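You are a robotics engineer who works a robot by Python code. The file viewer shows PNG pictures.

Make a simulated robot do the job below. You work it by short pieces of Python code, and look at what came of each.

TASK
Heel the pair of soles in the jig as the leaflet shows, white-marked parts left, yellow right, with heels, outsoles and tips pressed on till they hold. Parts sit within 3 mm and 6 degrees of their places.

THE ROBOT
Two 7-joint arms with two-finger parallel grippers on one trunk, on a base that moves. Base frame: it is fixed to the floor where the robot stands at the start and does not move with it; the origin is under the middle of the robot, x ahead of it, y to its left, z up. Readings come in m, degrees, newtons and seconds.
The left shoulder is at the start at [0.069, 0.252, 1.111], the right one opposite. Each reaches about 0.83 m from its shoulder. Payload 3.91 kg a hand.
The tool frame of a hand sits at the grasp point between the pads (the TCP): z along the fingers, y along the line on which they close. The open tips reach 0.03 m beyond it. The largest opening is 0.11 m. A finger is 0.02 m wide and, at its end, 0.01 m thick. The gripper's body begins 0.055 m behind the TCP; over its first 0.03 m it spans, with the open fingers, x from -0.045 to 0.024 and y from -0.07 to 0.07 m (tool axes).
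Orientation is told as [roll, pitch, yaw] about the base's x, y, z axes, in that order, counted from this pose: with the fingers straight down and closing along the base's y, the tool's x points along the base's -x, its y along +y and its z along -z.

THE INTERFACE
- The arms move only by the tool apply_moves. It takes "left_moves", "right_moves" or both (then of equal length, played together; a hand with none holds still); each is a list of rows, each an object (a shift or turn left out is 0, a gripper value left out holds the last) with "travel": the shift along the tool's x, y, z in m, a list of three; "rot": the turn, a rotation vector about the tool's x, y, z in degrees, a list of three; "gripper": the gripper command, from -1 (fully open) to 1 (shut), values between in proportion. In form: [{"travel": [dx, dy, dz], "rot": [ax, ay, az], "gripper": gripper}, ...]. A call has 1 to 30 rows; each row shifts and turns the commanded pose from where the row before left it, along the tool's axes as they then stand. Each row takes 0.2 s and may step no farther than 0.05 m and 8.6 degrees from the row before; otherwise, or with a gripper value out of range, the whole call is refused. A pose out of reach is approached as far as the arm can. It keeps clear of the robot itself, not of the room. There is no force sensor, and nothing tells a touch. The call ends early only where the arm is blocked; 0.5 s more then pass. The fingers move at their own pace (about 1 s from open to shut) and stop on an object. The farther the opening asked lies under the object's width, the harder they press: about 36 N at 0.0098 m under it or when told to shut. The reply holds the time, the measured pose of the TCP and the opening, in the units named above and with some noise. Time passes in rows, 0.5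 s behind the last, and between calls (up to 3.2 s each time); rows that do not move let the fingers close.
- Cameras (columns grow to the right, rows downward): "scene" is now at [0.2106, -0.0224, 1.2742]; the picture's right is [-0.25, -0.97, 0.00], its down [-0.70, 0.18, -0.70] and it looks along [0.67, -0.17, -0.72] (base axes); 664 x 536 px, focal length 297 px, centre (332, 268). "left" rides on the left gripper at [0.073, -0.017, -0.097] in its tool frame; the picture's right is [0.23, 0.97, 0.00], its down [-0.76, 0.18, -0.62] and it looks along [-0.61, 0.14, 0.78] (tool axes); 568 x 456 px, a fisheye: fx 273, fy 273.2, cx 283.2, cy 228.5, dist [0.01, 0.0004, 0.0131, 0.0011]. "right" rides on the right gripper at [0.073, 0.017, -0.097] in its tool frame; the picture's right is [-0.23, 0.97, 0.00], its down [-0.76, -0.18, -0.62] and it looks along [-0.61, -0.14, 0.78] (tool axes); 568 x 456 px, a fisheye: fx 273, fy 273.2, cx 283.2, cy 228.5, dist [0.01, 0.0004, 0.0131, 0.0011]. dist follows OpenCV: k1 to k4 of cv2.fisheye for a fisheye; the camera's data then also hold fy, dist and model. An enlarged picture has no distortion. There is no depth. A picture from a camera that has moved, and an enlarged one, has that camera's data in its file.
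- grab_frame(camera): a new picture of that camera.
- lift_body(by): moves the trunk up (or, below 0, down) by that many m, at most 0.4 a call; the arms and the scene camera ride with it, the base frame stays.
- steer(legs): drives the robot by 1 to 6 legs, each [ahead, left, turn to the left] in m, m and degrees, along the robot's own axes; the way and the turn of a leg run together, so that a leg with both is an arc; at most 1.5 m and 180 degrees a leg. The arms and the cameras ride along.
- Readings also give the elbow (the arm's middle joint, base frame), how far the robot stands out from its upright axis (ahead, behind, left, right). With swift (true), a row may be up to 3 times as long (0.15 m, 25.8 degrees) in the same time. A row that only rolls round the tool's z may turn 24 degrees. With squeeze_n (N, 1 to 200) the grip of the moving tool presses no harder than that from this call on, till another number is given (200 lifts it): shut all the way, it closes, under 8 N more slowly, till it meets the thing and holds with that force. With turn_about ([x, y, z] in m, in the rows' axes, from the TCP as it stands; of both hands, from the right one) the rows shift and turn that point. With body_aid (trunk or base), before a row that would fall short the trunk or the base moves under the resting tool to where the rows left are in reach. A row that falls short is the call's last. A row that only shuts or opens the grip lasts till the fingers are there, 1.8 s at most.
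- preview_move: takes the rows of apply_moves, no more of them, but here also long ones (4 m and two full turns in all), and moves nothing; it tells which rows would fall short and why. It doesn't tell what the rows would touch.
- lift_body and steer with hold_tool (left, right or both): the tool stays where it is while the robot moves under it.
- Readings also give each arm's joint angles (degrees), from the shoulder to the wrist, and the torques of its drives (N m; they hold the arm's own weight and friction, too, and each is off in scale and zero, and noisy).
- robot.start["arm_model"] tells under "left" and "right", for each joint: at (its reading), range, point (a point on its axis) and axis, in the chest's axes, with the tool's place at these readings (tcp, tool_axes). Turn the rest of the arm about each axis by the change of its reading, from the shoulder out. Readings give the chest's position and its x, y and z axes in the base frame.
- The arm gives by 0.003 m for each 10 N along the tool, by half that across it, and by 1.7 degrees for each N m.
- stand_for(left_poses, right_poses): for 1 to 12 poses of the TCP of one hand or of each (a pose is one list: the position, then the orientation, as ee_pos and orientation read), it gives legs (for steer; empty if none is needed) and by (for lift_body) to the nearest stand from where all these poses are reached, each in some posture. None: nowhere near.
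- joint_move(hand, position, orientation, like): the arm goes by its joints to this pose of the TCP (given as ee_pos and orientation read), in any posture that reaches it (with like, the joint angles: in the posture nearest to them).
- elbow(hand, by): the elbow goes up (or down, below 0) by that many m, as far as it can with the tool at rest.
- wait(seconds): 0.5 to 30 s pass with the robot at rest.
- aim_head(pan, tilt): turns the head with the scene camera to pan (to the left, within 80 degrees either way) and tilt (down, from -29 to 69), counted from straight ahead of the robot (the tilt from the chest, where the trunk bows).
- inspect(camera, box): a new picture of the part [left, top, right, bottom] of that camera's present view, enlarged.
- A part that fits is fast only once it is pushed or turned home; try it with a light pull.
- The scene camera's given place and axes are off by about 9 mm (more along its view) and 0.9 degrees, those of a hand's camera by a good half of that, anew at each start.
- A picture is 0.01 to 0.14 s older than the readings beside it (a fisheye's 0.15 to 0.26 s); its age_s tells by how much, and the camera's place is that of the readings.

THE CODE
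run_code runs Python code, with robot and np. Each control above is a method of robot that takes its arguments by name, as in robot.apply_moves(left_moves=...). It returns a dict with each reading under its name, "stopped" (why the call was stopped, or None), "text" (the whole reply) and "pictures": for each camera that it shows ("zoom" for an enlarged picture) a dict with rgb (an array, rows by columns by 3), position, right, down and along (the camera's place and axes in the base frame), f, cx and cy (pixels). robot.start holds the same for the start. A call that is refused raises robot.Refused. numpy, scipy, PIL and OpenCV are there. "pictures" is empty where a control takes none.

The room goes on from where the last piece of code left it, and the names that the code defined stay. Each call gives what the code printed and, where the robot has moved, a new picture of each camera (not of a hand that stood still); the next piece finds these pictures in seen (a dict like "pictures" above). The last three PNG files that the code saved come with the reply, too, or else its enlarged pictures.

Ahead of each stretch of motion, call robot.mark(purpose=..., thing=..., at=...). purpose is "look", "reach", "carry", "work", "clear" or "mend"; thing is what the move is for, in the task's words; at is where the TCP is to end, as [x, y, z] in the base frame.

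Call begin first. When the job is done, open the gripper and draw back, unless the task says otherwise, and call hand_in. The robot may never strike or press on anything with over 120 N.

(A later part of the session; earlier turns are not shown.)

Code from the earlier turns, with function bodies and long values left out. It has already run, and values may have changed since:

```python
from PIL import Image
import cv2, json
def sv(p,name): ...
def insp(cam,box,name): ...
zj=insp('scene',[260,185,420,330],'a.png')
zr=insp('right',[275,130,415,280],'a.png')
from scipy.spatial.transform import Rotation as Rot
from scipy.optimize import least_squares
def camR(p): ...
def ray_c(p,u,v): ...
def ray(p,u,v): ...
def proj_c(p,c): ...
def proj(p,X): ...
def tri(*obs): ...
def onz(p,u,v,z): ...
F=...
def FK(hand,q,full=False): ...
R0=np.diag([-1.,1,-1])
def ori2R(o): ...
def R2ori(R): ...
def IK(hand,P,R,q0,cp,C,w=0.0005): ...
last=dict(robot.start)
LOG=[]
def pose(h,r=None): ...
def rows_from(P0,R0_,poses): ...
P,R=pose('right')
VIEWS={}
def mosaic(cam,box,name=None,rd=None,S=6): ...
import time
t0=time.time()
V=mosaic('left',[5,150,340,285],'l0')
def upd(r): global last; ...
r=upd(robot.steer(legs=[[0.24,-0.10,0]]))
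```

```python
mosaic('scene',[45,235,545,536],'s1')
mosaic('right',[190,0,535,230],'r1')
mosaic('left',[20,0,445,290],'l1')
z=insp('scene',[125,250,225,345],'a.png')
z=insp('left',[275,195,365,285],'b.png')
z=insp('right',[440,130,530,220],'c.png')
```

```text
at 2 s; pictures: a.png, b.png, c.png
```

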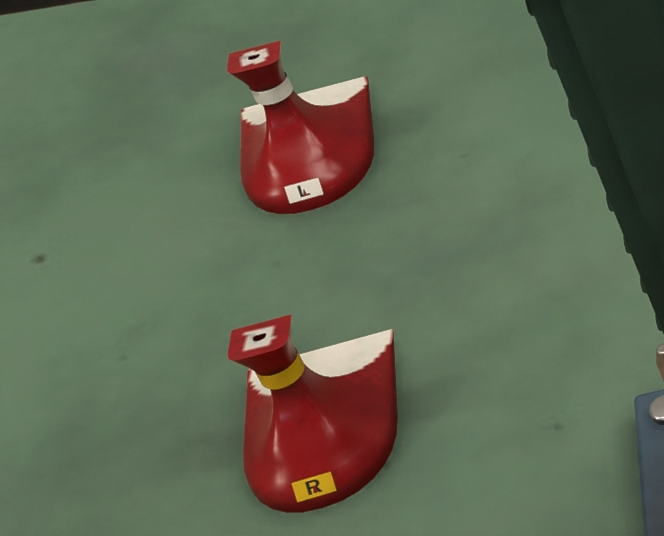

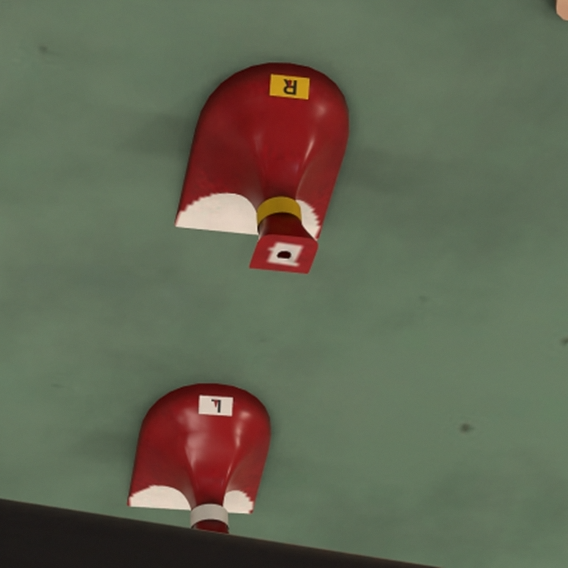

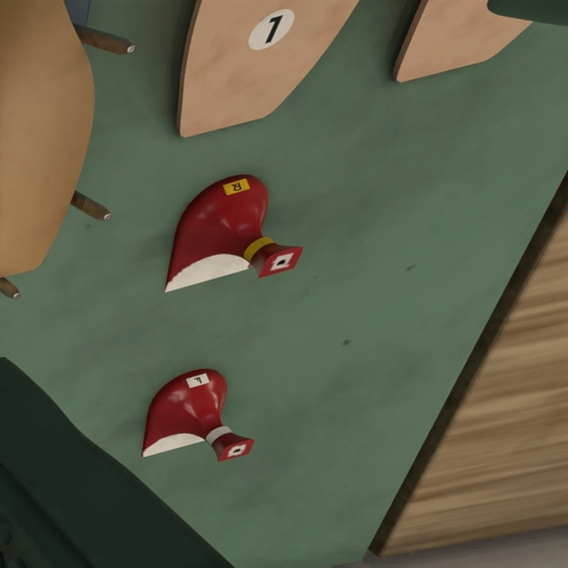

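```python
zlf1=insp('scene',[358,185,428,250],'a.png')
zlf2=insp('scene',[290,195,365,255],'b.png')
zlf3=insp('scene',[330,110,428,185],'c.png')
```

```text
at 2 s; pictures: a.png, b.png, c.png
```

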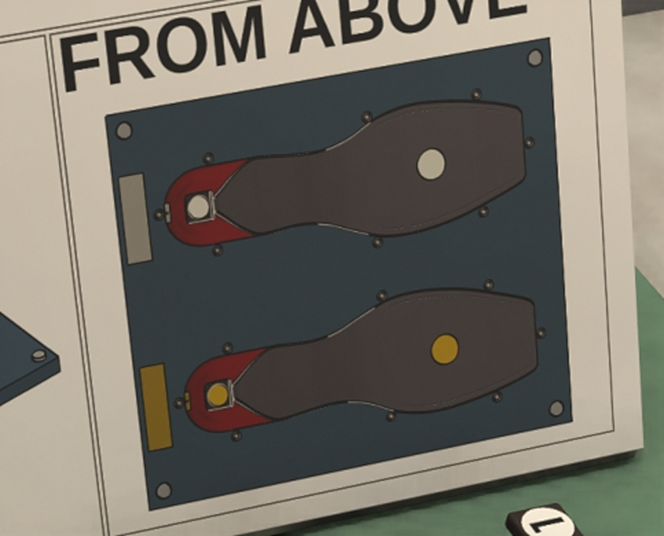

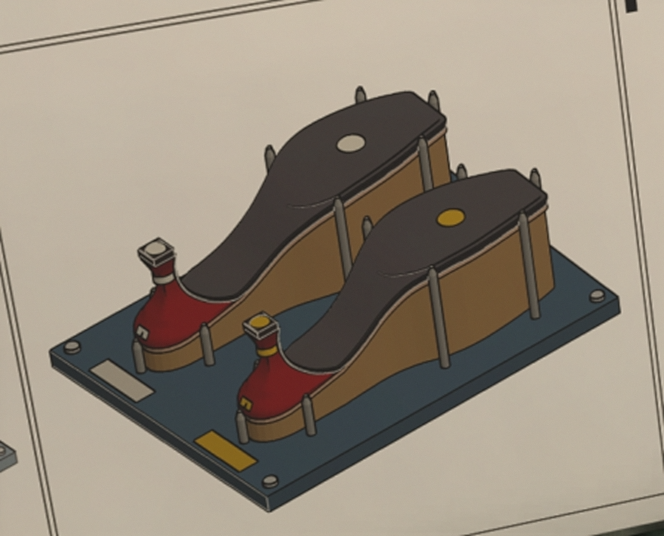

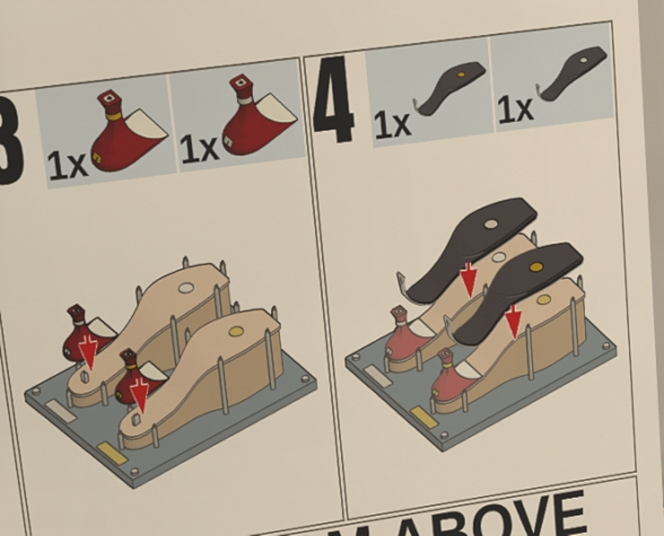

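```python
from scipy import ndimage as ndi
MOUNT={c:np.zeros(6) for c in('scene','left','right')}   # rotvec(3) + shift(3), camera axes
VCORR={}
def vpose(n,mount=None,vc=None):
    V=VIEWS[n]; p=V['full']; m=(mount if mount is not None else MOUNT[V['cam']])
    if 'R0' not in V: V['R0']=camR(p)
    R=V['R0']; o=np.array(p['position'])+R@m[3:6]; R=R@Rot.from_rotvec(m[:3]).as_matrix()
    c=vc if vc is not None else VCORR.get(n,np.zeros(6))
    return o+c[3:6], Rot.from_rotvec(c[:3]).as_matrix()@R
PXO=0.5  # pixel-centre convention: continuous coordinate = index + PXO
def sample(n,D):
    """D: (...,3) directions in the camera's axes -> rgb"""
    V=VIEWS[n]; sh=D.shape[:-1]; D=D.reshape(-1,3)
    def samp(img,uv):
        N=len(uv); pad=(-N)%1000
        m=np.r_[uv-PXO,np.zeros((pad,2))].astype(np.float32).reshape(-1,1000,2)
        return cv2.remap(img,m[...,0],m[...,1],cv2.INTER_LINEAR).reshape(-1,3)[:N]
    out=samp(V['full']['rgb'],proj_c(V['full'],D)); best=np.zeros(len(D))
    for t in V['tiles']:
        with np.errstate(all='ignore'): uv=proj_c(t,D)
        H,W=t['rgb'].shape[:2]
        m=np.minimum(np.minimum(uv[:,0],W-uv[:,0]),np.minimum(uv[:,1],H-uv[:,1]))-1
        ok=(m>best)&(D[:,2]>0.05)
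        if ok.any():
            out[ok]=samp(t['rgb'],uv[ok]); best[ok]=m[ok]
    return out.reshape(*sh,3)
def virt(n,X,mm=0.1,size=(200,200),up=(1,0,0)):
    """virtual pinhole of view n aimed at world point X with mm per pixel there"""
    o,R=vpose(n); d=np.array(X)-o; L=np.linalg.norm(d); a=d/L
    dn=-(np.array(up,float)-a*np.dot(a,up)); dn/=np.linalg.norm(dn); rt=np.cross(dn,a)
    Rv=R.T@np.c_[rt,dn,a]; f=L/(mm/1000); W,H=size
    u,v=np.meshgrid(np.arange(W)-W/2,np.arange(H)-H/2)
    D=np.dstack([u/f,v/f,np.ones_like(u)])@Rv.T
    return {'n':n,'Rv':Rv,'f':f,'cx':W/2,'cy':H/2,'rgb':sample(n,D)}
def vray(vv,u,v):
    d=vv['Rv']@np.array([(u-vv['cx'])/vv['f'],(v-vv['cy'])/vv['f'],1]); return d/np.linalg.norm(d)
def vproj(vv,X):
    o,R=vpose(vv['n']); c=(np.atleast_2d(X)-o)@R@vv['Rv']
    return np.c_[vv['cx']+vv['f']*c[:,0]/c[:,2],vv['cy']+vv['f']*c[:,1]/c[:,2]]
def tri2(obs):
    A=np.zeros((3,3));b=np.zeros(3);rs=[]
    for n,d in obs:
        o,R=vpose(n); rs.append((o,R@d))
    for o,d in rs:
        P=np.eye(3)-np.outer(d,d);A+=P;b+=P@o
    X=np.linalg.solve(A,b)
    return X,[round(float(np.linalg.norm(np.cross(X-o,d))*1000),2) for o,d in rs]
OBS={}  # (landmark, view) -> unit ray in camera axes
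for k,(a,b) in F.items():
    OBS[k,'s0']=ray_c(zj,*a); OBS[k,'r0']=ray_c(zr,*b)
def add_full(n,d):
    for k,uv in d.items(): OBS[k,n]=ray_c(VIEWS[n]['full'],*uv)
add_full('s1',{'scrNL':(249,501),'scrNR':(412,443),'Lheel':(287,468),'Rheel':(372,440),'Lm_r':(293,340),'Rm_r':(365,322),'Ltoe':(253,293),'scrFL':(233,321)})
add_full('r1',{'scrNL':(436,15),'scrNR':(317,29),'scrFR':(346,166),'Rtoe':(381,175),'Lm_l':(457,106),'Rh_r':(336,53)})
add_full('l1',{'scrNL':(295,30),'scrNR':(139,18),'scrFL':(262,196),'Ltoe':(225,212),'Lh_l':(268,63),'Rm_r':(124,133)})
add_full('l0',{'scrNL':(198,175),'scrNR':(91,161)})
OBS['scrFR','r0']=ray_c(zr,159,493)
LM={}
SIGV={}
def BA(sig=0.0004,fixed=(),verbose=True,views=None,fs=2.0):
    keys=[k for k in OBS if views is None or k[1] in views]
    cnt={}
    for k,n in keys: cnt[k]=cnt.get(k,0)+1
    keys=[k for k in keys if cnt[k[0]]>=2]
    lms=sorted({k for k,n in keys}); vs=sorted({n for k,n in keys}); cams=['scene','left','right']
    for k in lms:
        if k not in LM: LM[k]=tri2([(n,OBS[kk,n]) for kk,n in keys if kk==k])[0]
    x0=np.r_[np.concatenate([MOUNT[c] for c in cams]),np.concatenate([VCORR.get(n,np.zeros(6)) for n in vs]),np.concatenate([LM[k] for k in lms]),np.zeros(3)]
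    li=np.array([lms.index(k) for k,n in keys]); vi=np.array([vs.index(n) for k,n in keys]); Dc=np.array([OBS[k] for k in keys])
    e1=np.cross(Dc,[0,1,0.]);e1/=np.linalg.norm(e1,axis=1)[:,None];e2=np.cross(Dc,e1)
    nv=len(vs)
    def res(x,raw=False):
        M=x[:18].reshape(3,6);Vc=x[18:18+6*nv].reshape(nv,6);X=x[18+6*nv:-3].reshape(-1,3);b0=x[-3:]
        ps=[vpose(n,M[cams.index(VIEWS[n]['cam'])],Vc[i]) for i,n in enumerate(vs)]
        O=np.array([p[0] for p in ps])[vi];RR=np.array([p[1] for p in ps])[vi]
        c=np.einsum('nji,nj->ni',RR,X[li]-O);L=np.linalg.norm(c,axis=1);c=c/L[:,None]
        r=np.c_[(c*e1).sum(1),(c*e2).sum(1)]
        if raw: return r*L[:,None]*1000
        s=np.hypot(sig,0.00008/L)
        r=r/s[:,None]; nr=np.linalg.norm(r,axis=1); r=r*(np.sqrt(2*(np.sqrt(1+(nr/fs)**2)-1))*fs/np.maximum(nr,1e-9))[:,None]
        pr=[M[0,:3]/0.012,M[0,3:]/0.008,M[1:,:3].ravel()/0.007,M[1:,3:].ravel()/0.004,b0/[0.002,0.002,0.003]]
        for i,n in enumerate(vs):
            c_=Vc[i].copy()
            if n.endswith('0') and len(n)==2:
                o=np.array(VIEWS[n]['full']['position']); c_[2]-=b0[2]; c_[3]-=b0[0]-b0[2]*o[1]; c_[4]-=b0[1]+b0[2]*o[0]
            sr,st_=SIGV.get(n,(0.0012,0.0005))
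            pr+= [c_[:3]/sr,c_[3:]/st_]
        return np.r_[r.ravel(),np.concatenate(pr)]
    s=least_squares(res,x0,x_scale=0.001,method='lm')
    x=s.x
    for i,c in enumerate(cams): MOUNT[c]=x[6*i:6*i+6].copy()
    for i,n in enumerate(vs): VCORR[n]=x[18+6*i:24+6*i].copy()
    for i,k in enumerate(lms): LM[k]=x[18+6*nv+3*i:21+6*nv+3*i].copy()
    r=np.linalg.norm(res(x,True),axis=1)
    cov=np.linalg.inv(s.jac.T@s.jac); sd=np.sqrt(np.diag(cov))
    if verbose:
        print('cost',round(s.cost,1),'n',len(keys),'rms mm',np.sqrt((r**2).mean()).round(3),'b0',x[-3:])
        for i,c in enumerate(cams): print(c,np.degrees(MOUNT[c][:3]).round(2),(MOUNT[c][3:]*1000).round(2),'sd',(sd[6*i+3:6*i+6]*1000).round(1))
        for i,n in enumerate(vs): print(' ',n,np.degrees(VCORR[n][:3]).round(3),(VCORR[n][3:]*1000).round(2),'rms',np.sqrt((r[vi==i]**2).mean()).round(2),(vi==i).sum())
        print('worst',[(keys[i],round(r[i],2)) for i in np.argsort(-r)[:6]])
    return dict(zip(keys,r))
rr=BA(sig=0.002)
def montage(items,cols,name,lab=True):
    h,w=items[0][0].shape[:2]; rows=int(np.ceil(len(items)/cols)); M=np.zeros((rows*h,cols*w,3),np.uint8)
    for i,(im,t) in enumerate(items):
        im=np.ascontiguousarray(im)
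        if lab: cv2.putText(im,t,(2,10),cv2.FONT_HERSHEY_SIMPLEX,0.35,(0,255,255),1)
        M[i//cols*h:(i//cols+1)*h,i%cols*w:(i%cols+1)*w]=im
    Image.fromarray(M).save(name)
its=[]
vs=['s0','r0','l0','s1','r1','l1']
for n in vs:
    for k in ['scrNL','scrFL','Lheel','Rheel','Lh_l','Rh_r','Lm_l','Rm_r','Lf_l','Ltoe']:
        vv=virt(n,LM[k],0.15,(100,100)); its.append((vv['rgb'],n+' '+k))
montage(its,10,'a.png')
```

```text
cost 31.6 n 61 rms mm 1.173 b0 [-0.     -0.0008 -0.0023]
scene [-0.25 -0.11  0.13] [6.64 9.76 2.56] sd [3.8 3.6 3. ]
left [-0.31 -0.13 -0.21] [0.36 1.5  1.75] sd [3.1 3.1 2.9]
right [ 0.18 -0.08  0.18] [ 0.29  1.24 -2.36] sd [3.2 3.1 2.9]
  l0 [-0.008 -0.006 -0.12 ] [ 0.08 -1.4   0.04] rms 1.04 2
  l1 [ 0.003 -0.005 -0.011] [ 0.02 -0.02 -0.05] rms 0.93 6
  r0 [-0.036  0.003 -0.163] [-0.53 -1.68 -0.09] rms 0.82 20
  r1 [0.039 0.002 0.024] [-0.01  0.25  0.13] rms 2.79 6
  s0 [ 0.031 -0.017 -0.131] [-0.13 -1.09  0.11] rms 0.71 19
  s1 [-0.029  0.019 -0.003] [ 0.   -0.18 -0.14] rms 0.93 8
worst [(('Rh_r', 'r1'), np.float64(6.51)), (('scrNR', 'l1'), np.float64(2.03)), (('scrFL', 'r0'), np.float64(1.71)), (('Ltoe', 'r0'), np.float64(1.71)), (('scrFL', 's0'), np.float64(1.69)), (('Rh_r', 'r0'), np.float64(1.69))]
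at 2 s; pictures: a.png
```

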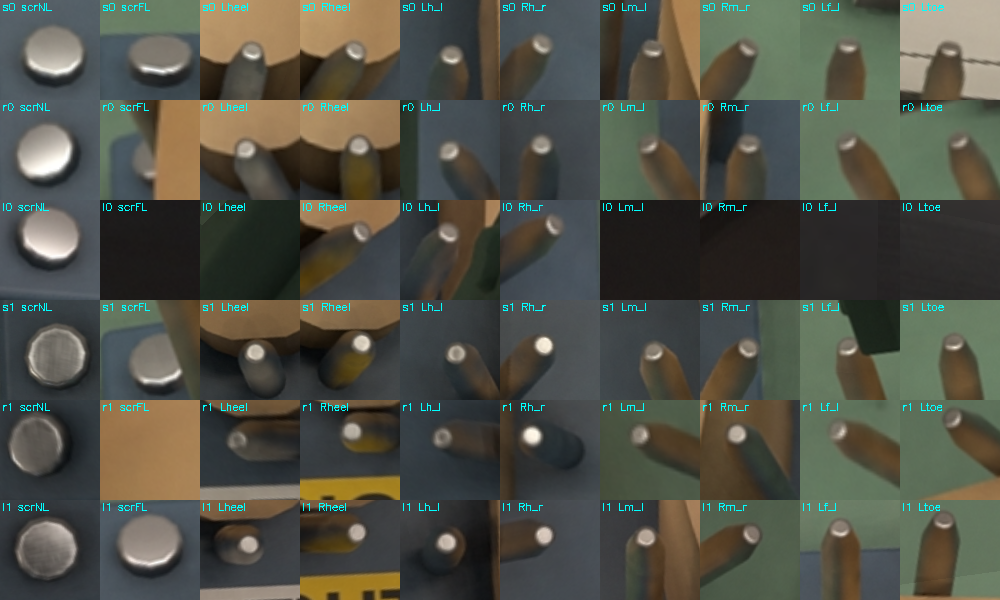

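```python
def ortho(n,X,mm=0.1,size=(200,200),rt=(0,-1,0),dn=(-1,0,0)):
    o,R=vpose(n); W,H=size; rt=np.array(rt,float);dn=np.array(dn,float)
    u,v=np.meshgrid(np.arange(W)-W/2,np.arange(H)-H/2)
    Pw=np.array(X)+u[...,None]*rt*mm/1000+v[...,None]*dn*mm/1000
    return {'n':n,'X':np.array(X,float),'rt':rt,'dn':dn,'mm':mm,'cx':W/2,'cy':H/2,'rgb':sample(n,(Pw-o)@R)}
def opt(oo,u,v): return oo['X']+((u-oo['cx'])*oo['rt']+(v-oo['cy'])*oo['dn'])*oo['mm']/1000
def w2ray(n,X):
    o,R=vpose(n); d=(X-o)@R; return d/np.linalg.norm(d)
def subpix(S):
    j,i=np.unravel_index(np.argmax(S),S.shape)
    if 0<i<S.shape[1]-1 and 0<j<S.shape[0]-1:
        dx=(S[j,i-1]-S[j,i+1])/(2*(S[j,i-1]-2*S[j,i]+S[j,i+1])+1e-12);dy=(S[j-1,i]-S[j+1,i])/(2*(S[j-1,i]-2*S[j,i]+S[j+1,i])+1e-12)
        return i+dx,j+dy,S[j,i],True
    return i,j,S[j,i],False
def det_pin(n,k,rad=3.5):
    oo=ortho(n,LM[k],0.1,(140,140)); im=oo['rgb'].astype(float)
    g=np.log(im[...,2]+20); 
    yy,xx=np.mgrid[-20:21,-20:21]; r=np.hypot(xx,yy)
    K=((r<12)/(r<12).sum()-((r>14)&(r<19))/((r>14)&(r<19)).sum())
    g=np.minimum(g,np.percentile(g,98.0))
    S=ndi.gaussian_filter(cv2.filter2D(g,-1,K),1.0); m=int(rad*10)
    u,v,sc,ok=subpix(S[70-m:71+m,70-m:71+m]); u+=70-m; v+=70-m
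    vis=oo['rgb'].copy(); cv2.circle(vis,(int(round(u*4)),int(round(v*4))),56,(255,0,0) if (ok and sc>0.2) else (0,0,255),1,cv2.LINE_AA,2)
    return w2ray(n,opt(oo,u,v)),sc if ok else 0,vis
PINS=[k for k in F if not k.startswith('scr')]
def pins_all(vs,rad=3.5,thr=0.2,name='a.png'):
    its=[]
    for n in vs:
        for k in PINS:
            d,sc,vis=det_pin(n,k,rad); OBS.pop((k,n),None)
            if sc>thr: OBS[k,n]=d
            its.append((cv2.resize(vis,(80,80),interpolation=cv2.INTER_AREA),f'{k} {sc:.2f}'))
    montage(its,16,name)
pins_all(vs)
oo=ortho('l1',[0.53,-0.145,LM['scrNL'][2]-0.002],0.25,(1000,300)); sv(oo,'b.png')
for k in LM: print(k,LM[k])
```

```text
Lf_l [ 0.7306 -0.0507  0.9048]
Lf_r [ 0.7339 -0.1187  0.9037]
Lh_l [ 0.5618 -0.0656  0.8557]
Lh_r [ 0.5629 -0.118   0.8562]
Lheel [ 0.5298 -0.0931  0.8484]
Lm_l [ 0.6614 -0.0544  0.9005]
Lm_r [ 0.6655 -0.1273  0.9002]
Ltoe [ 0.7605 -0.0819  0.9045]
Rf_l [ 0.7367 -0.1623  0.9033]
Rf_r [ 0.7399 -0.2306  0.9027]
Rh_l [ 0.5662 -0.1756  0.8549]
Rh_r [ 0.5678 -0.2295  0.854 ]
Rheel [ 0.5326 -0.2016  0.8498]
Rm_l [ 0.6675 -0.159   0.8997]
Rm_r [ 0.6683 -0.2321  0.9   ]
Rtoe [ 0.7671 -0.1965  0.9025]
scrFL [ 0.7715 -0.0324  0.8277]
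scrFR [ 0.777  -0.2444  0.8279]
scrNL [ 0.5129 -0.0436  0.8277]
scrNR [ 0.5211 -0.254   0.8263]
at 2 s; pictures: a.png, b.png
```

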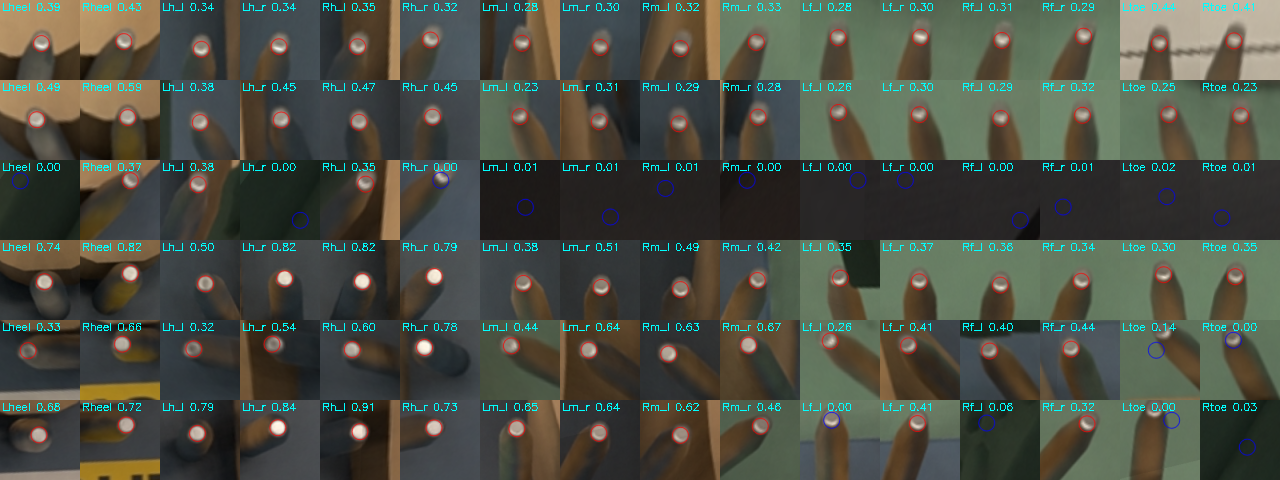

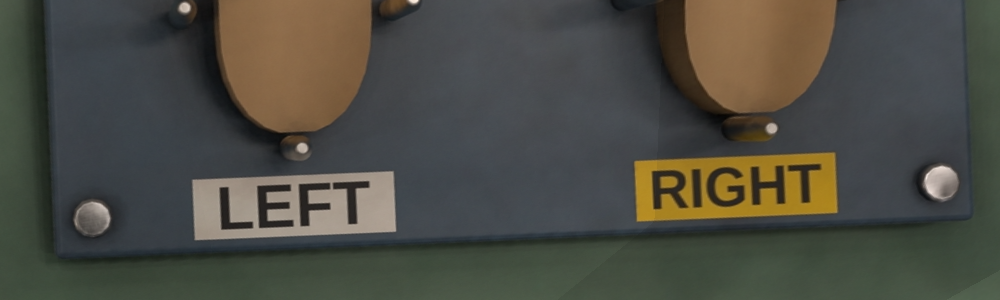

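```python
for k in list(OBS):
    if k[0].startswith('scr'): del OBS[k]
rr=BA(sig=0.0008); pins_all(vs,rad=2); rr=BA(sig=0.0006)
for k in PINS: print(k,LM[k])
for i,(n,z) in enumerate([('l1',0.84),('s1',0.84)]):
    o2=ortho(n,[0.72,-0.14,z],0.6,(1250,850)); sv(o2,'ab'[i]+'.png')
    if i==0: ol1=o2
    else: os1=o2
```

```text
cost 6.1 n 77 rms mm 0.115 b0 [ 0.0001 -0.0011 -0.0008]
scene [-0.39  0.07  0.14] [3.89 7.61 0.68] sd [3.2 3.  2.8]
left [-0.02 -0.12 -0.1 ] [0.85 2.04 2.79] sd [2.9 2.9 2.8]
right [0.12 0.11 0.15] [-1.31  0.45 -2.71] sd [3.  2.9 2.8]
  l0 [-0.006  0.018 -0.049] [ 0.05 -1.42 -0.09] rms 0.19 3
  l1 [ 0.002 -0.02   0.002] [0.14 0.09 0.07] rms 0.06 12
  r0 [-0.024 -0.02  -0.074] [ 0.16 -1.52 -0.04] rms 0.09 16
  r1 [0.029 0.022 0.026] [-0.26  0.14  0.08] rms 0.15 14
  s0 [ 0.019  0.005 -0.032] [-0.05 -1.14  0.1 ] rms 0.14 16
  s1 [-0.018 -0.001 -0.017] [ 0.12 -0.16 -0.12] rms 0.08 16
worst [(('Lh_r', 'r1'), np.float64(0.31)), (('Rheel', 's0'), np.float64(0.26)), (('Rh_l', 'l0'), np.float64(0.24)), (('Rh_r', 's0'), np.float64(0.23)), (('Lh_l', 'l0'), np.float64(0.22)), (('Lm_r', 'r1'), np.float64(0.22))]
cost 10.9 n 82 rms mm 0.132 b0 [ 0.0002 -0.0012 -0.0008]
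scene [-0.41  0.05  0.13] [4.06 7.37 0.43] sd [3.  2.9 2.8]
left [ 0.04 -0.16 -0.1 ] [1.09 2.31 3.02] sd [2.9 2.8 2.8]
right [0.09 0.16 0.16] [-1.65  0.25 -2.78] sd [2.9 2.8 2.8]
  l0 [-0.002  0.023 -0.045] [ 0.13 -1.46 -0.13] rms 0.3 4
  l1 [-0.004 -0.023 -0.   ] [0.13 0.08 0.11] rms 0.07 14
  r0 [-0.029 -0.013 -0.074] [ 0.31 -1.58 -0.1 ] rms 0.1 16
  r1 [0.036 0.014 0.029] [-0.33  0.15  0.14] rms 0.14 16
  s0 [ 0.016  0.005 -0.03 ] [-0.06 -1.19  0.19] rms 0.15 16
  s1 [-0.015 -0.001 -0.015] [ 0.19 -0.16 -0.22] rms 0.09 16
worst [(('Rh_l', 'l0'), np.float64(0.54)), (('Lh_r', 'r1'), np.float64(0.33)), (('Rh_l', 's0'), np.float64(0.3)), (('Rheel', 's0'), np.float64(0.3)), (('Rh_r', 's0'), np.float64(0.24)), (('Rh_l', 'r0'), np.float64(0.23))]
Lheel [ 0.5299 -0.0919  0.849 ]
Rheel [ 0.5343 -0.2022  0.8485]
Lh_l [ 0.5623 -0.0642  0.8547]
Lh_r [ 0.5643 -0.1168  0.855 ]
Rh_l [ 0.5667 -0.1745  0.8549]
Rh_r [ 0.5689 -0.2273  0.8541]
Lm_l [ 0.6622 -0.053   0.9009]
Lm_r [ 0.6655 -0.1259  0.9008]
Rm_l [ 0.6669 -0.1576  0.9006]
Rm_r [ 0.6695 -0.2305  0.9005]
Lf_l [ 0.7326 -0.0487  0.905 ]
Lf_r [ 0.7346 -0.1171  0.9049]
Rf_l [ 0.7365 -0.1609  0.9048]
Rf_r [ 0.74   -0.2294  0.9045]
Ltoe [ 0.7659 -0.0805  0.9017]
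Rtoe [ 0.7704 -0.1949  0.9016]
at 2 s; pictures: a.png, b.png
```

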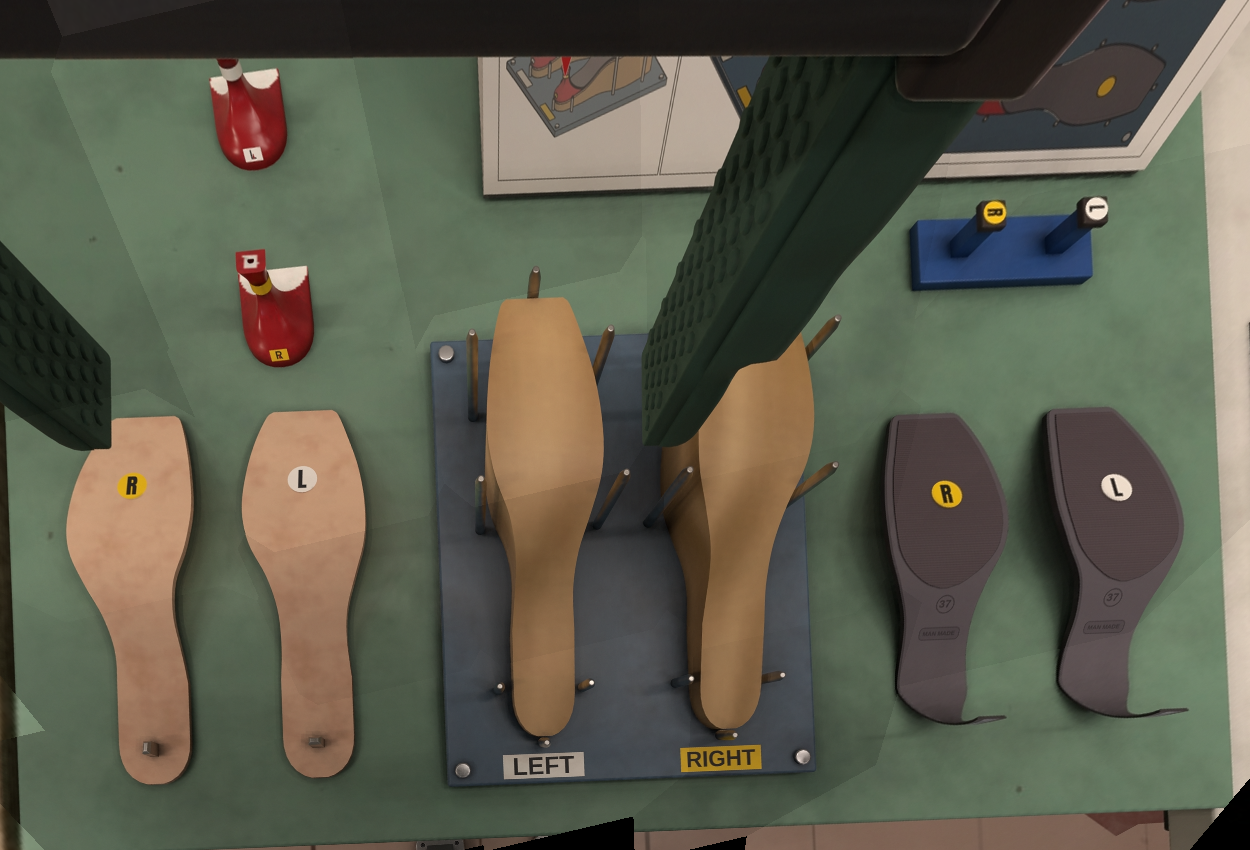

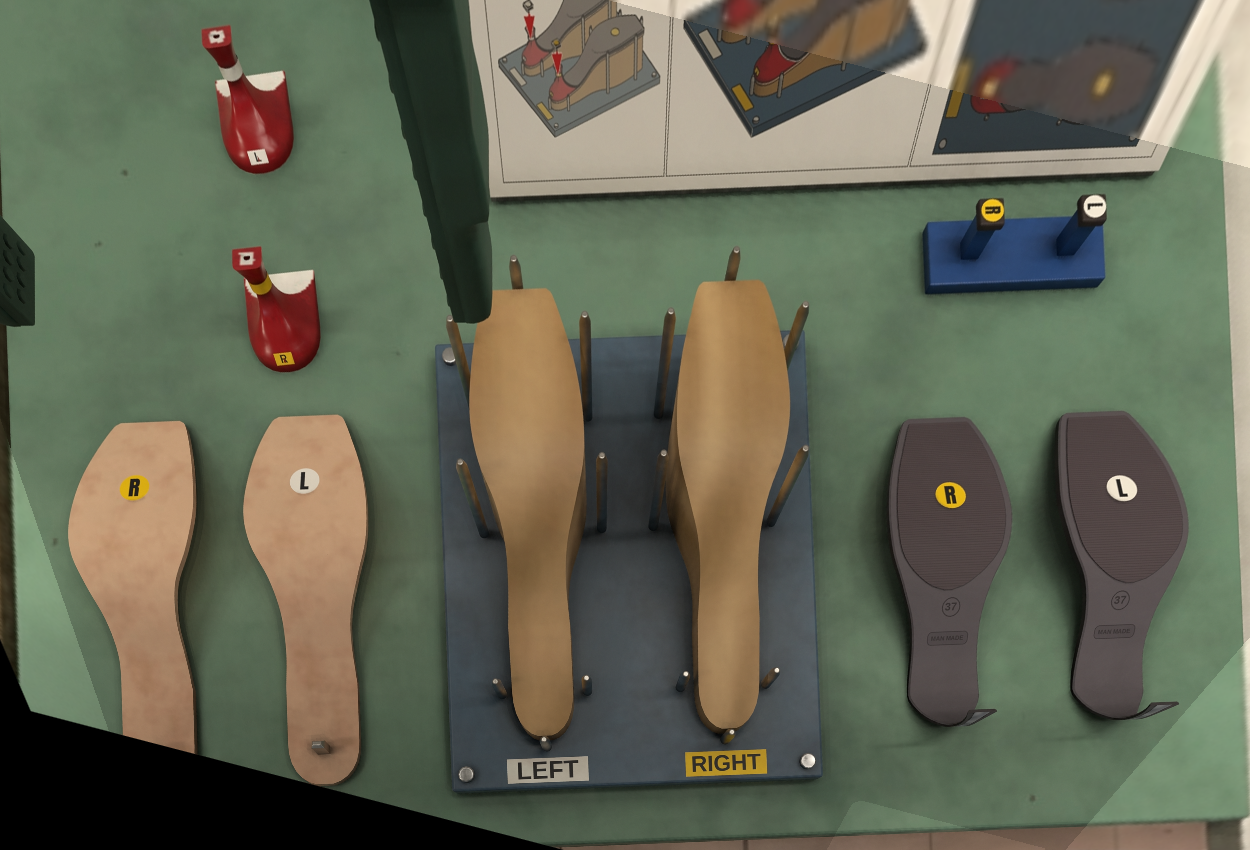

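```python
PL={}  # name -> dict(ref view, half size mm, normal)
def plane_axes(nrm):
    nrm=np.array(nrm,float);nrm/=np.linalg.norm(nrm)
    dn=-(np.array([1.,0,0])-nrm*nrm[0]);dn/=np.linalg.norm(dn); return np.cross(nrm,dn)*-1*-1 if False else np.cross(dn,nrm)*-1,dn
def def_pl(k,ref,X,half,nrm=(0,0,1)):
    OBS[k,ref]=w2ray(ref,np.array(X)); LM[k]=np.array(X,float); PL[k]={'ref':ref,'half':half,'nrm':nrm}
def match_pl(k,n,rad=3,mm=0.12):
    d=PL[k]; o,R=vpose(d['ref']); dr=R@OBS[k,d['ref']]; X=o+dr*np.dot(LM[k]-o,dr)
    rt,dn=plane_axes(d['nrm']); hw=np.atleast_1d(d['half']); h1=int(hw[0]/mm);h2=int(hw[-1]/mm); m=int(rad/mm)
    a=ortho(d['ref'],X,mm,(2*h1,2*h2),rt,dn); b=ortho(n,X,mm,(2*(h1+m),2*(h2+m)),rt,dn)
    def g(im):
        x=np.log(im.astype(np.float32).mean(2)+15); return ndi.gaussian_filter(x,1.5)-ndi.gaussian_filter(x,15)
    S=cv2.matchTemplate(g(b['rgb']),g(a['rgb']),cv2.TM_CCOEFF_NORMED)
    u,v,sc,ok=subpix(S)
    return w2ray(n,opt(b,u+h1,v+h2)),(sc if ok else 0)
def match_all(keys,views,rad=3,thr=0.7,pr=True):
    for k in keys:
        s=''
        for n in views:
            if n==PL[k]['ref']: continue
            d,sc=match_pl(k,n,rad); OBS.pop((k,n),None)
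            if sc>thr: OBS[k,n]=d
            s+=f' {n}:{sc:.2f}'
        if pr: print(k,s)
print(plane_axes((0,0,1)))
ini={'labL':((543,766),(548,769),(24,7),(0,0,1)),'labR':((721,758),(726,762),(24,7),(0,0,1)),
'iR':((131,486),(134,488),10,(0.25,0,1)),'iL':((302,479),(304,481),10,(0.25,0,1)),
'oR':((946,494),(950,495),10,(0.25,0,1)),'oL':((1116,487),(1121,488),10,(0.25,0,1)),
'oR37':((945,604),(950.5,607),7,(-0.3,0,1)),'oL37':((1113,597),(1120,600),7,(-0.3,0,1)),
'oRmm':((938,634),(947,638),(13,5),(-0.45,0,1)),'oLmm':((1103,627),(1113.5,631),(13,5),(-0.45,0,1)),
'tR':((994,213),(992,210),6,(0,0,1)),'tL':((1096,209),(1094,206),6,(0,0,1)),
'sp1':((119,169),(124.5,173),5,(0,0,1)),'sp2':((22,535),(27,541),5,(0,0,1)),'sp3':((1019,789),(1032,798),5,(0,0,1))}
for k,(a,b,half,nrm) in ini.items():
    X,e=tri2([('l1',w2ray('l1',opt(ol1,*a))),('s1',w2ray('s1',opt(os1,*b)))]); print(k,X,e)
    def_pl(k,'r1' if 0 else 'l1',X,half,nrm)
match_all(ini,vs,rad=5)
rr=BA(sig=0.0005)
match_all(ini,vs,rad=2,pr=False);pins_all(vs,rad=1.5)
rr=BA(sig=0.0005)
for k in LM: print(k,LM[k])
```

```text
(array([-0., -1., -0.]), array([-1., -0., -0.]))
labL [ 0.5152 -0.0925  0.8277] [0.52, 0.52]
labR [ 0.5198 -0.2028  0.8271] [0.11, 0.11]
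iR [0.6881 0.1622 0.8289] [0.42, 0.42]
iL [0.6914 0.0564 0.831 ] [0.03, 0.03]
oR [ 0.6818 -0.3385  0.8325] [0.23, 0.23]
oL [ 0.6864 -0.4433  0.8319] [0.27, 0.27]
oR37 [ 0.6152 -0.341   0.8283] [0.07, 0.07]
oL37 [ 0.6198 -0.4461  0.8273] [0.15, 0.15]
oRmm [ 0.5979 -0.3417  0.822 ] [0.39, 0.39]
oLmm [ 0.6024 -0.446   0.8215] [0.41, 0.41]
tR [ 0.8424 -0.3564  0.8464] [0.48, 0.48]
tL [ 0.8449 -0.4168  0.8462] [0.49, 0.49]
sp1 [0.9104 0.1868 0.8003] [0.05, 0.05]
sp2 [0.6627 0.2404 0.814 ] [0.6, 0.6]
sp3 [ 0.4993 -0.4008  0.8124] [0.06, 0.06]
labL  s0:0.97 r0:0.97 l0:0.08 s1:0.98 r1:0.97
labR  s0:0.98 r0:0.98 l0:0.98 s1:0.98 r1:0.98
iR  s0:0.98 r0:0.94 l0:0.00 s1:1.00 r1:0.00
iL  s0:0.09 r0:0.12 l0:0.98 s1:0.99 r1:0.95
oR  s0:0.94 r0:0.97 l0:0.90 s1:0.97 r1:0.96
oL  s0:0.91 r0:0.95 l0:0.89 s1:0.97 r1:0.95
oR37  s0:0.96 r0:0.96 l0:0.96 s1:0.97 r1:0.97
oL37  s0:0.96 r0:0.91 l0:0.97 s1:0.97 r1:0.97
oRmm  s0:0.93 r0:0.90 l0:0.93 s1:0.93 r1:0.89
oLmm  s0:0.93 r0:0.55 l0:0.93 s1:0.93 r1:0.89
tR  s0:0.92 r0:0.59 l0:0.23 s1:0.95 r1:0.95
tL  s0:0.92 r0:0.53 l0:0.43 s1:0.94 r1:0.93
sp1  s0:0.00 r0:0.29 l0:0.00 s1:0.99 r1:0.99
sp2  s0:0.35 r0:0.36 l0:0.39 s1:0.38 r1:0.35
sp3  s0:0.99 r0:0.99 l0:0.99 s1:0.99 r1:0.99
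cost 17.6 n 153 rms mm 0.103 b0 [ 0.0003 -0.0014 -0.0005]
scene [-0.43  0.01  0.16] [4.55 6.68 0.08] sd [2.7 2.8 2.8]
left [ 0.07 -0.27 -0.15] [1.52 2.7  3.22] sd [2.8 2.8 2.8]
right [0.02 0.22 0.19] [-2.12 -0.1  -2.72] sd [2.9 2.8 2.7]
  l0 [ 0.012  0.036 -0.025] [ 0.33 -1.67 -0.23] rms 0.18 13
  l1 [-0.021 -0.036 -0.007] [0.02 0.18 0.22] rms 0.06 28
  r0 [-0.029 -0.009 -0.052] [ 0.58 -1.77 -0.27] rms 0.09 25
  r1 [0.037 0.008 0.021] [-0.46  0.22  0.3 ] rms 0.11 29
  s0 [ 0.009  0.007 -0.03 ] [-0.2  -1.19  0.5 ] rms 0.12 28
  s1 [-0.007 -0.003 -0.002] [ 0.43 -0.31 -0.52] rms 0.07 30
worst [(('Rh_l', 'l0'), np.float64(0.57)), (('Lh_r', 'r1'), np.float64(0.38)), (('Rh_l', 's0'), np.float64(0.33)), (('Lf_l', 's1'), np.float64(0.25)), (('Rh_l', 'r0'), np.float64(0.23)), (('sp3', 's0'), np.float64(0.22))]
cost 18.3 n 154 rms mm 0.105 b0 [ 0.0003 -0.0014 -0.0006]
scene [-0.45 -0.    0.16] [ 4.59  6.66 -0.04] sd [2.7 2.8 2.8]
left [ 0.09 -0.26 -0.15] [1.55 2.71 3.29] sd [2.8 2.8 2.8]
right [0.03 0.22 0.19] [-2.16 -0.11 -2.76] sd [2.9 2.8 2.7]
  l0 [ 0.003  0.037 -0.032] [ 0.43 -1.66 -0.33] rms 0.18 14
  l1 [-0.012 -0.037 -0.005] [-0.05  0.17  0.31] rms 0.06 28
  r0 [-0.028 -0.009 -0.054] [ 0.57 -1.78 -0.24] rms 0.09 25
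  r1 [0.037 0.008 0.019] [-0.44  0.22  0.27] rms 0.11 29
  s0 [ 0.009  0.007 -0.031] [-0.2  -1.18  0.54] rms 0.12 28
  s1 [-0.006 -0.003 -0.005] [ 0.47 -0.31 -0.56] rms 0.08 30
worst [(('Rh_l', 'l0'), np.float64(0.57)), (('Lh_r', 'r1'), np.float64(0.37)), (('Rh_l', 's0'), np.float64(0.33)), (('Lf_l', 's1'), np.float64(0.25)), (('Rh_l', 'r0'), np.float64(0.22)), (('iR', 'l0'), np.float64(0.21))]
Lf_l [ 0.7325 -0.0488  0.9056]
Lf_r [ 0.7346 -0.1171  0.9055]
Lh_l [ 0.5624 -0.0643  0.8552]
Lh_r [ 0.5644 -0.117   0.8555]
Lheel [ 0.5301 -0.092   0.8495]
Lm_l [ 0.6623 -0.0531  0.9015]
Lm_r [ 0.6655 -0.1259  0.9014]
Ltoe [ 0.7658 -0.0806  0.9023]
Rf_l [ 0.7364 -0.161   0.9054]
Rf_r [ 0.7399 -0.2294  0.9051]
Rh_l [ 0.5668 -0.1746  0.8554]
Rh_r [ 0.569  -0.2273  0.8547]
Rheel [ 0.5344 -0.2023  0.8491]
Rm_l [ 0.6669 -0.1577  0.9012]
Rm_r [ 0.6694 -0.2306  0.9011]
Rtoe [ 0.7703 -0.1949  0.9021]
scrFL [ 0.7715 -0.0324  0.8277]
scrFR [ 0.777  -0.2444  0.8279]
scrNL [ 0.5129 -0.0436  0.8277]
scrNR [ 0.5211 -0.254   0.8263]
labL [ 0.5152 -0.0928  0.8275]
labR [ 0.5199 -0.2032  0.8271]
iR [0.6864 0.1593 0.8336]
iL [0.6907 0.0555 0.8331]
oR [ 0.6812 -0.3375  0.8351]
oL [ 0.6856 -0.4417  0.8348]
oR37 [ 0.615  -0.3404  0.8303]
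oL37 [ 0.6194 -0.4446  0.8301]
oRmm [ 0.5978 -0.3411  0.8239]
oLmm [ 0.6022 -0.445   0.8239]
tR [ 0.8413 -0.3557  0.8485]
tL [ 0.8438 -0.416   0.8483]
sp1 [0.8975 0.1781 0.8143]
sp2 [0.6627 0.2404 0.814 ]
sp3 [ 0.4994 -0.4002  0.8144]
at 2 s; pictures: a.png
```

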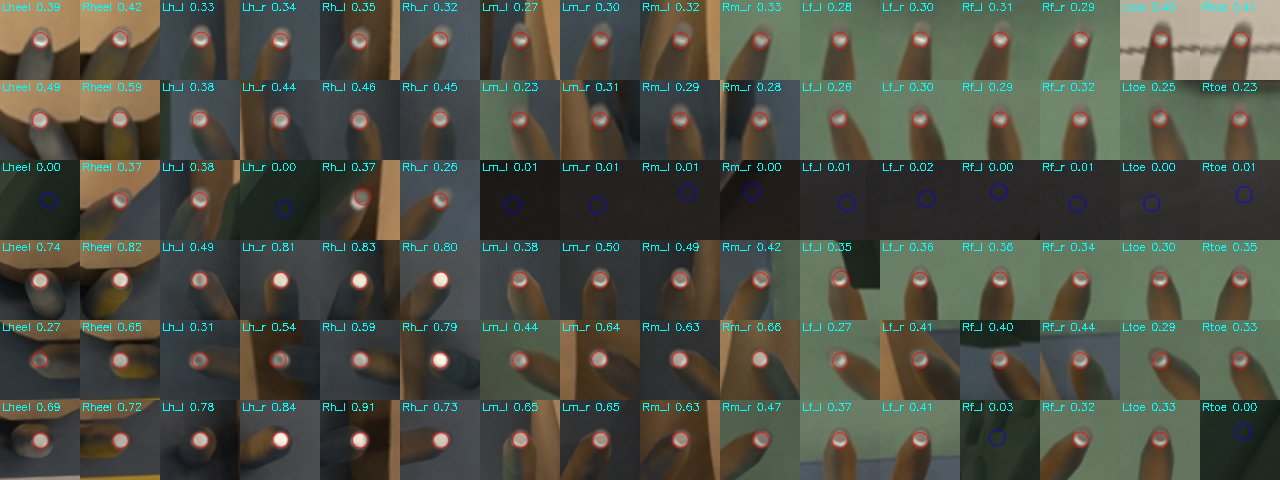

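```python
mosaic('left',[90,140,200,260],'lfA');mosaic('left',[370,185,480,305],'lfB')
VIEWS['l1']['tiles']+=VIEWS['lfA']['tiles']+VIEWS['lfB']['tiles']
mosaic('right',[120,190,225,310],'rfA');mosaic('right',[385,150,495,270],'rfB')
VIEWS['r1']['tiles']+=VIEWS['rfA']['tiles']+VIEWS['rfB']['tiles']
def toolpose(n):
    """tool pose that goes with the view (reading + the view's correction)"""
    V=VIEWS[n]; h=V['cam']; P,R=pose(h,V['rd'])
    return P,R
def cam_in_tool_nom(h):
    out=[]
    for n,V in VIEWS.items():
        if V['cam']==h:
            P,R=pose(h,V['rd']); out.append((n,R.T@(V['full']['position']-P),Rot.from_matrix(R.T@camR(V['full'])).as_rotvec(degrees=True)))
    return out
for h in('left','right'):
    for o in cam_in_tool_nom(h): print(o)
def gam(im,g=0.5): return (255*(im/255.)**g).astype(np.uint8)
def fing_img(n,s,mm=0.08):
    V=VIEWS[n];h=V['cam'];P,R=toolpose(n);g=V['rd'][h+'_finger_gap']
    return ortho(n,P+R@[0,s*g/2,0.005],mm,(500,800),R[:,0],R[:,2])
FI={(n,s):fing_img(n,s) for n in('l1','r1') for s in(-1,1)}
montage([(gam(FI['l1',s]['rgb']),f'l {s}') for s in(-1,1)],2,'a.png')
montage([(gam(FI['r1',s]['rgb']),f'r {s}') for s in(-1,1)],2,'b.png')
```

```text
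('l0', array([ 0.073 , -0.0161, -0.0966]), array([-32.5927, -25.8285,  73.7863]))
('l1', array([ 0.0736, -0.0183, -0.0957]), array([-32.5449, -25.7405,  73.8295]))
('lfA', array([ 0.0736, -0.0183, -0.0957]), array([-32.5449, -25.7405,  73.8295]))
('lfB', array([ 0.0736, -0.0183, -0.0957]), array([-32.5449, -25.7405,  73.8295]))
('r0', array([ 0.0738,  0.0175, -0.0975]), array([-27.3639, -34.4852,  98.7418]))
('r1', array([ 0.0725,  0.0166, -0.096 ]), array([-27.3383, -34.5979,  98.7363]))
('rfA', array([ 0.0725,  0.0166, -0.096 ]), array([-27.3383, -34.5979,  98.7363]))
('rfB', array([ 0.0725,  0.0166, -0.096 ]), array([-27.3383, -34.5979,  98.7363]))
at 2 s; pictures: a.png, b.png
```

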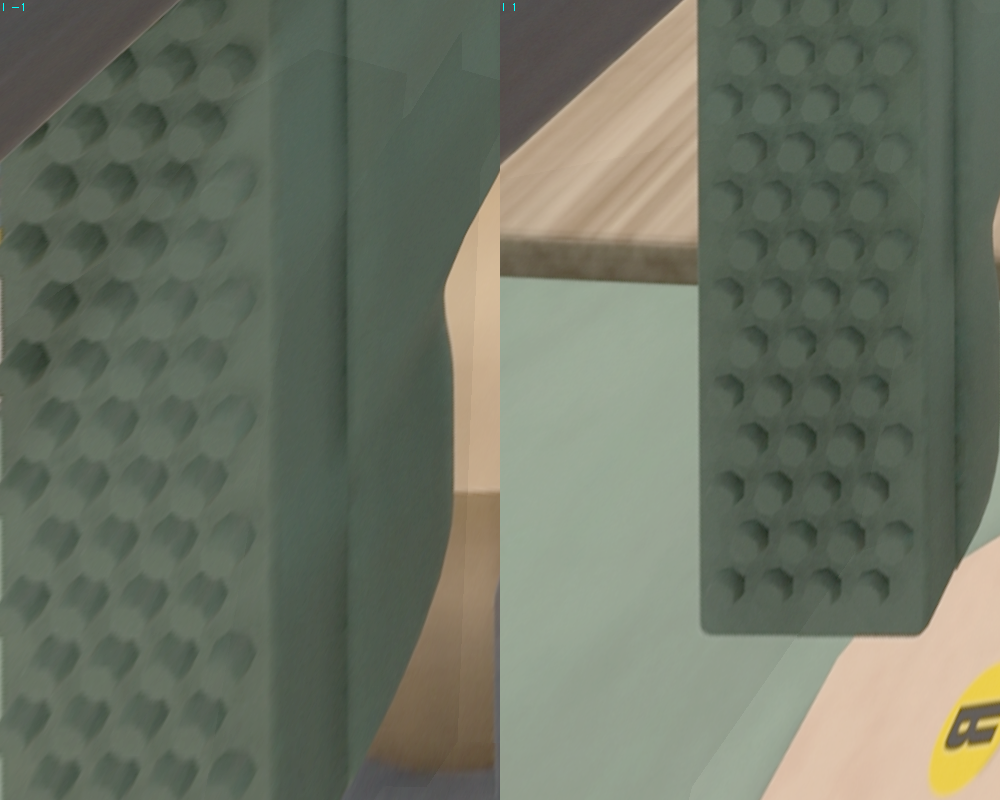

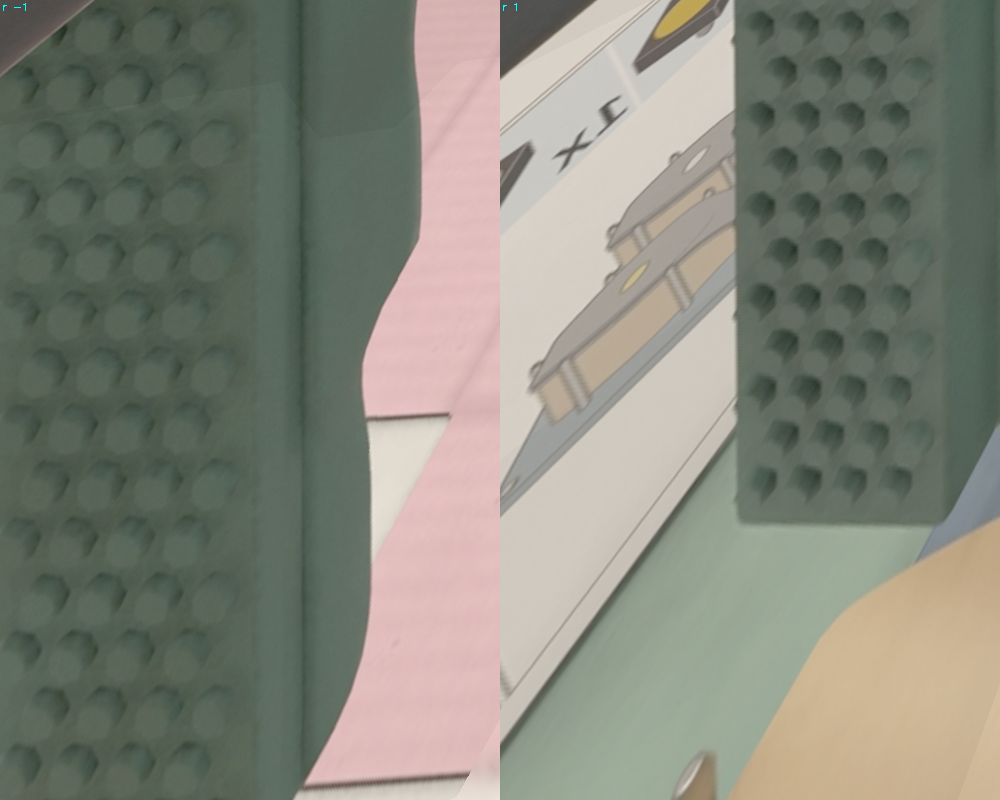

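```python
for n in ['lfA','lfB','rfA','rfB']: VIEWS.pop(n)
CIT={'left':(np.array([0.073,-0.017,-0.097]),Rot.from_rotvec([-32.569,-25.785,73.81],degrees=True).as_matrix()),
     'right':(np.array([0.073,0.017,-0.097]),Rot.from_rotvec([-27.35,-34.54,98.74],degrees=True).as_matrix())}
def tool_from_pic(h,p):
    R=camR(p)@CIT[h][1].T; return np.array(p['position'])-R@CIT[h][0],R
def toolpose(n):
    V=VIEWS[n]; P,R=tool_from_pic(V['cam'],V['full']); c=VCORR.get(n,np.zeros(6))
    Rc=Rot.from_rotvec(c[:3]).as_matrix(); o=np.array(V['full']['position'])
    return o+Rc@(P-o)+c[3:],Rc@R
def tipimg(n,s,dx=0,dz=0):
    V=VIEWS[n];h=V['cam'];P,R=toolpose(n);g=V['rd'][h+'_finger_gap']
    return virt(n,P+R@[dx,s*g/2,0.024+dz],0.06,(560,450),up=-R[:,2]*0-R[:,0])
FI={(n,s):tipimg(n,s) for n in('l1','r1') for s in(-1,1)}
montage([(gam(FI[n,s]['rgb'],0.6),f'{n} {s}') for n in('l1','r1') for s in(-1,1)],2,'a.png')
```

```text
at 2 s; pictures: a.png
```

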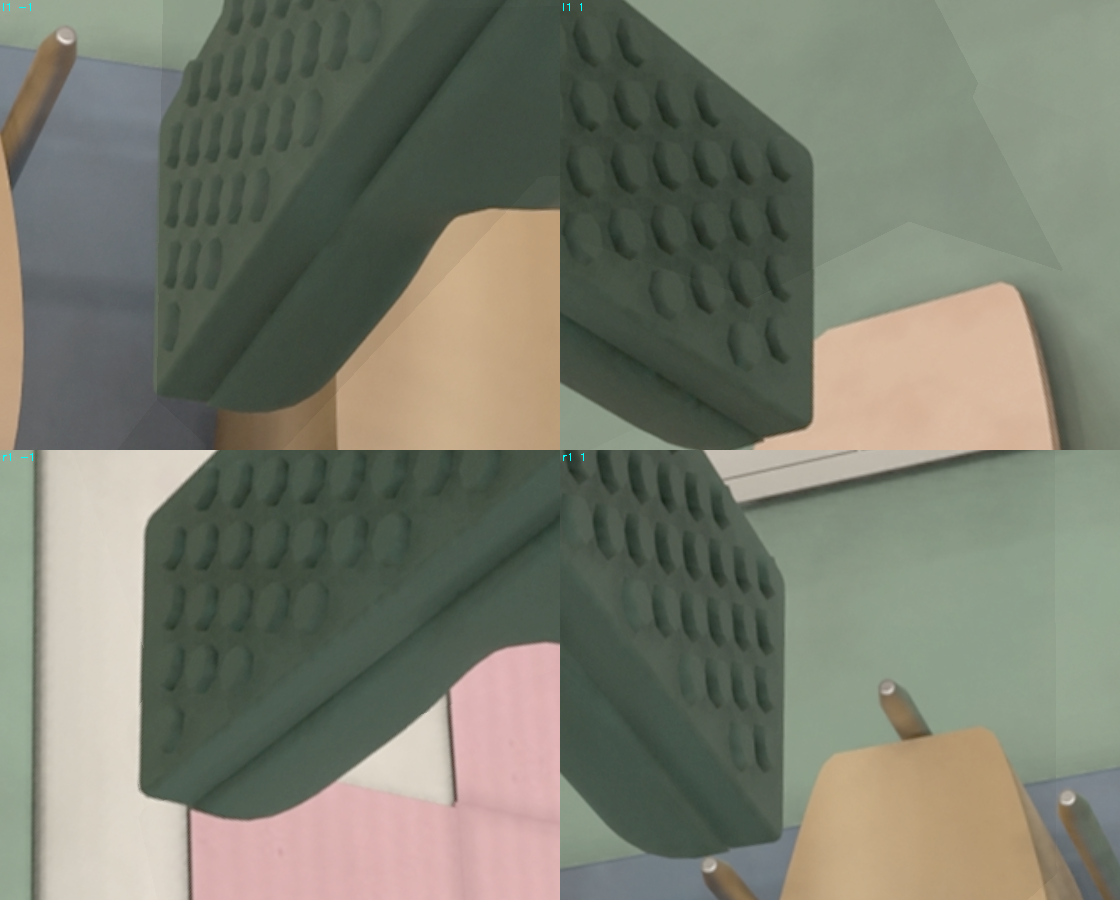

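```python
corn={'l1':{(-1,-1):(160,122),(-1,1):(154,396),(1,-1):(253,148),(1,1):(252,428)},
      'r1':{(-1,-1):(146,70),(-1,1):(139,346),(1,-1):(226,123),(1,1):(222,392)}}
FOBS={n:{k:vray(FI[n,k[0]],*uv) for k,uv in corn[n].items()} for n in corn}
for n in corn:
    h=VIEWS[n]['cam']; Rct=CIT[h][1]@Rot.from_rotvec(MOUNT[h][:3]).as_matrix()
    cur=CIT[h][0]+CIT[h][1]@MOUNT[h][3:]
    for gh in (0.055,0.0557):
        def f(x):
            out=[]
            for (s,e),d in FOBS[n].items():
                X=np.array([e*x[3],s*gh,0.03]); out+=list(np.cross(X-x[:3],Rct@d))
            return np.array(out)*1000
        s=least_squares(f,np.r_[cur,0.01],x_scale=0.001)
        print(h,gh,'cur',cur*1000,'fit',s.x*1000,'delta',(s.x[:3]-cur)*1000,'res',np.abs(s.fun).max().round(2))
```

```text
left 0.055 cur [ 69.2929 -14.5434 -96.1167] fit [ 69.6845 -20.4031 -97.01     9.6731] delta [ 0.3915 -5.8597 -0.8933] res 0.17
left 0.0557 cur [ 69.2929 -14.5434 -96.1167] fit [ 70.5714 -20.6628 -98.6265   9.7962] delta [ 1.2784 -6.1194 -2.5098] res 0.17
right 0.055 cur [ 75.2456  15.3094 -99.0922] fit [ 78.0222   9.3841 -99.6983   9.7044] delta [ 2.7766 -5.9253 -0.6061] res 0.19
right 0.0557 cur [ 75.2456  15.3094 -99.0922] fit [  79.0152    9.5035 -101.349     9.8279] delta [ 3.7696 -5.8059 -2.2569] res 0.19
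at 2 s; pictures: none, as the robot has not moved
```

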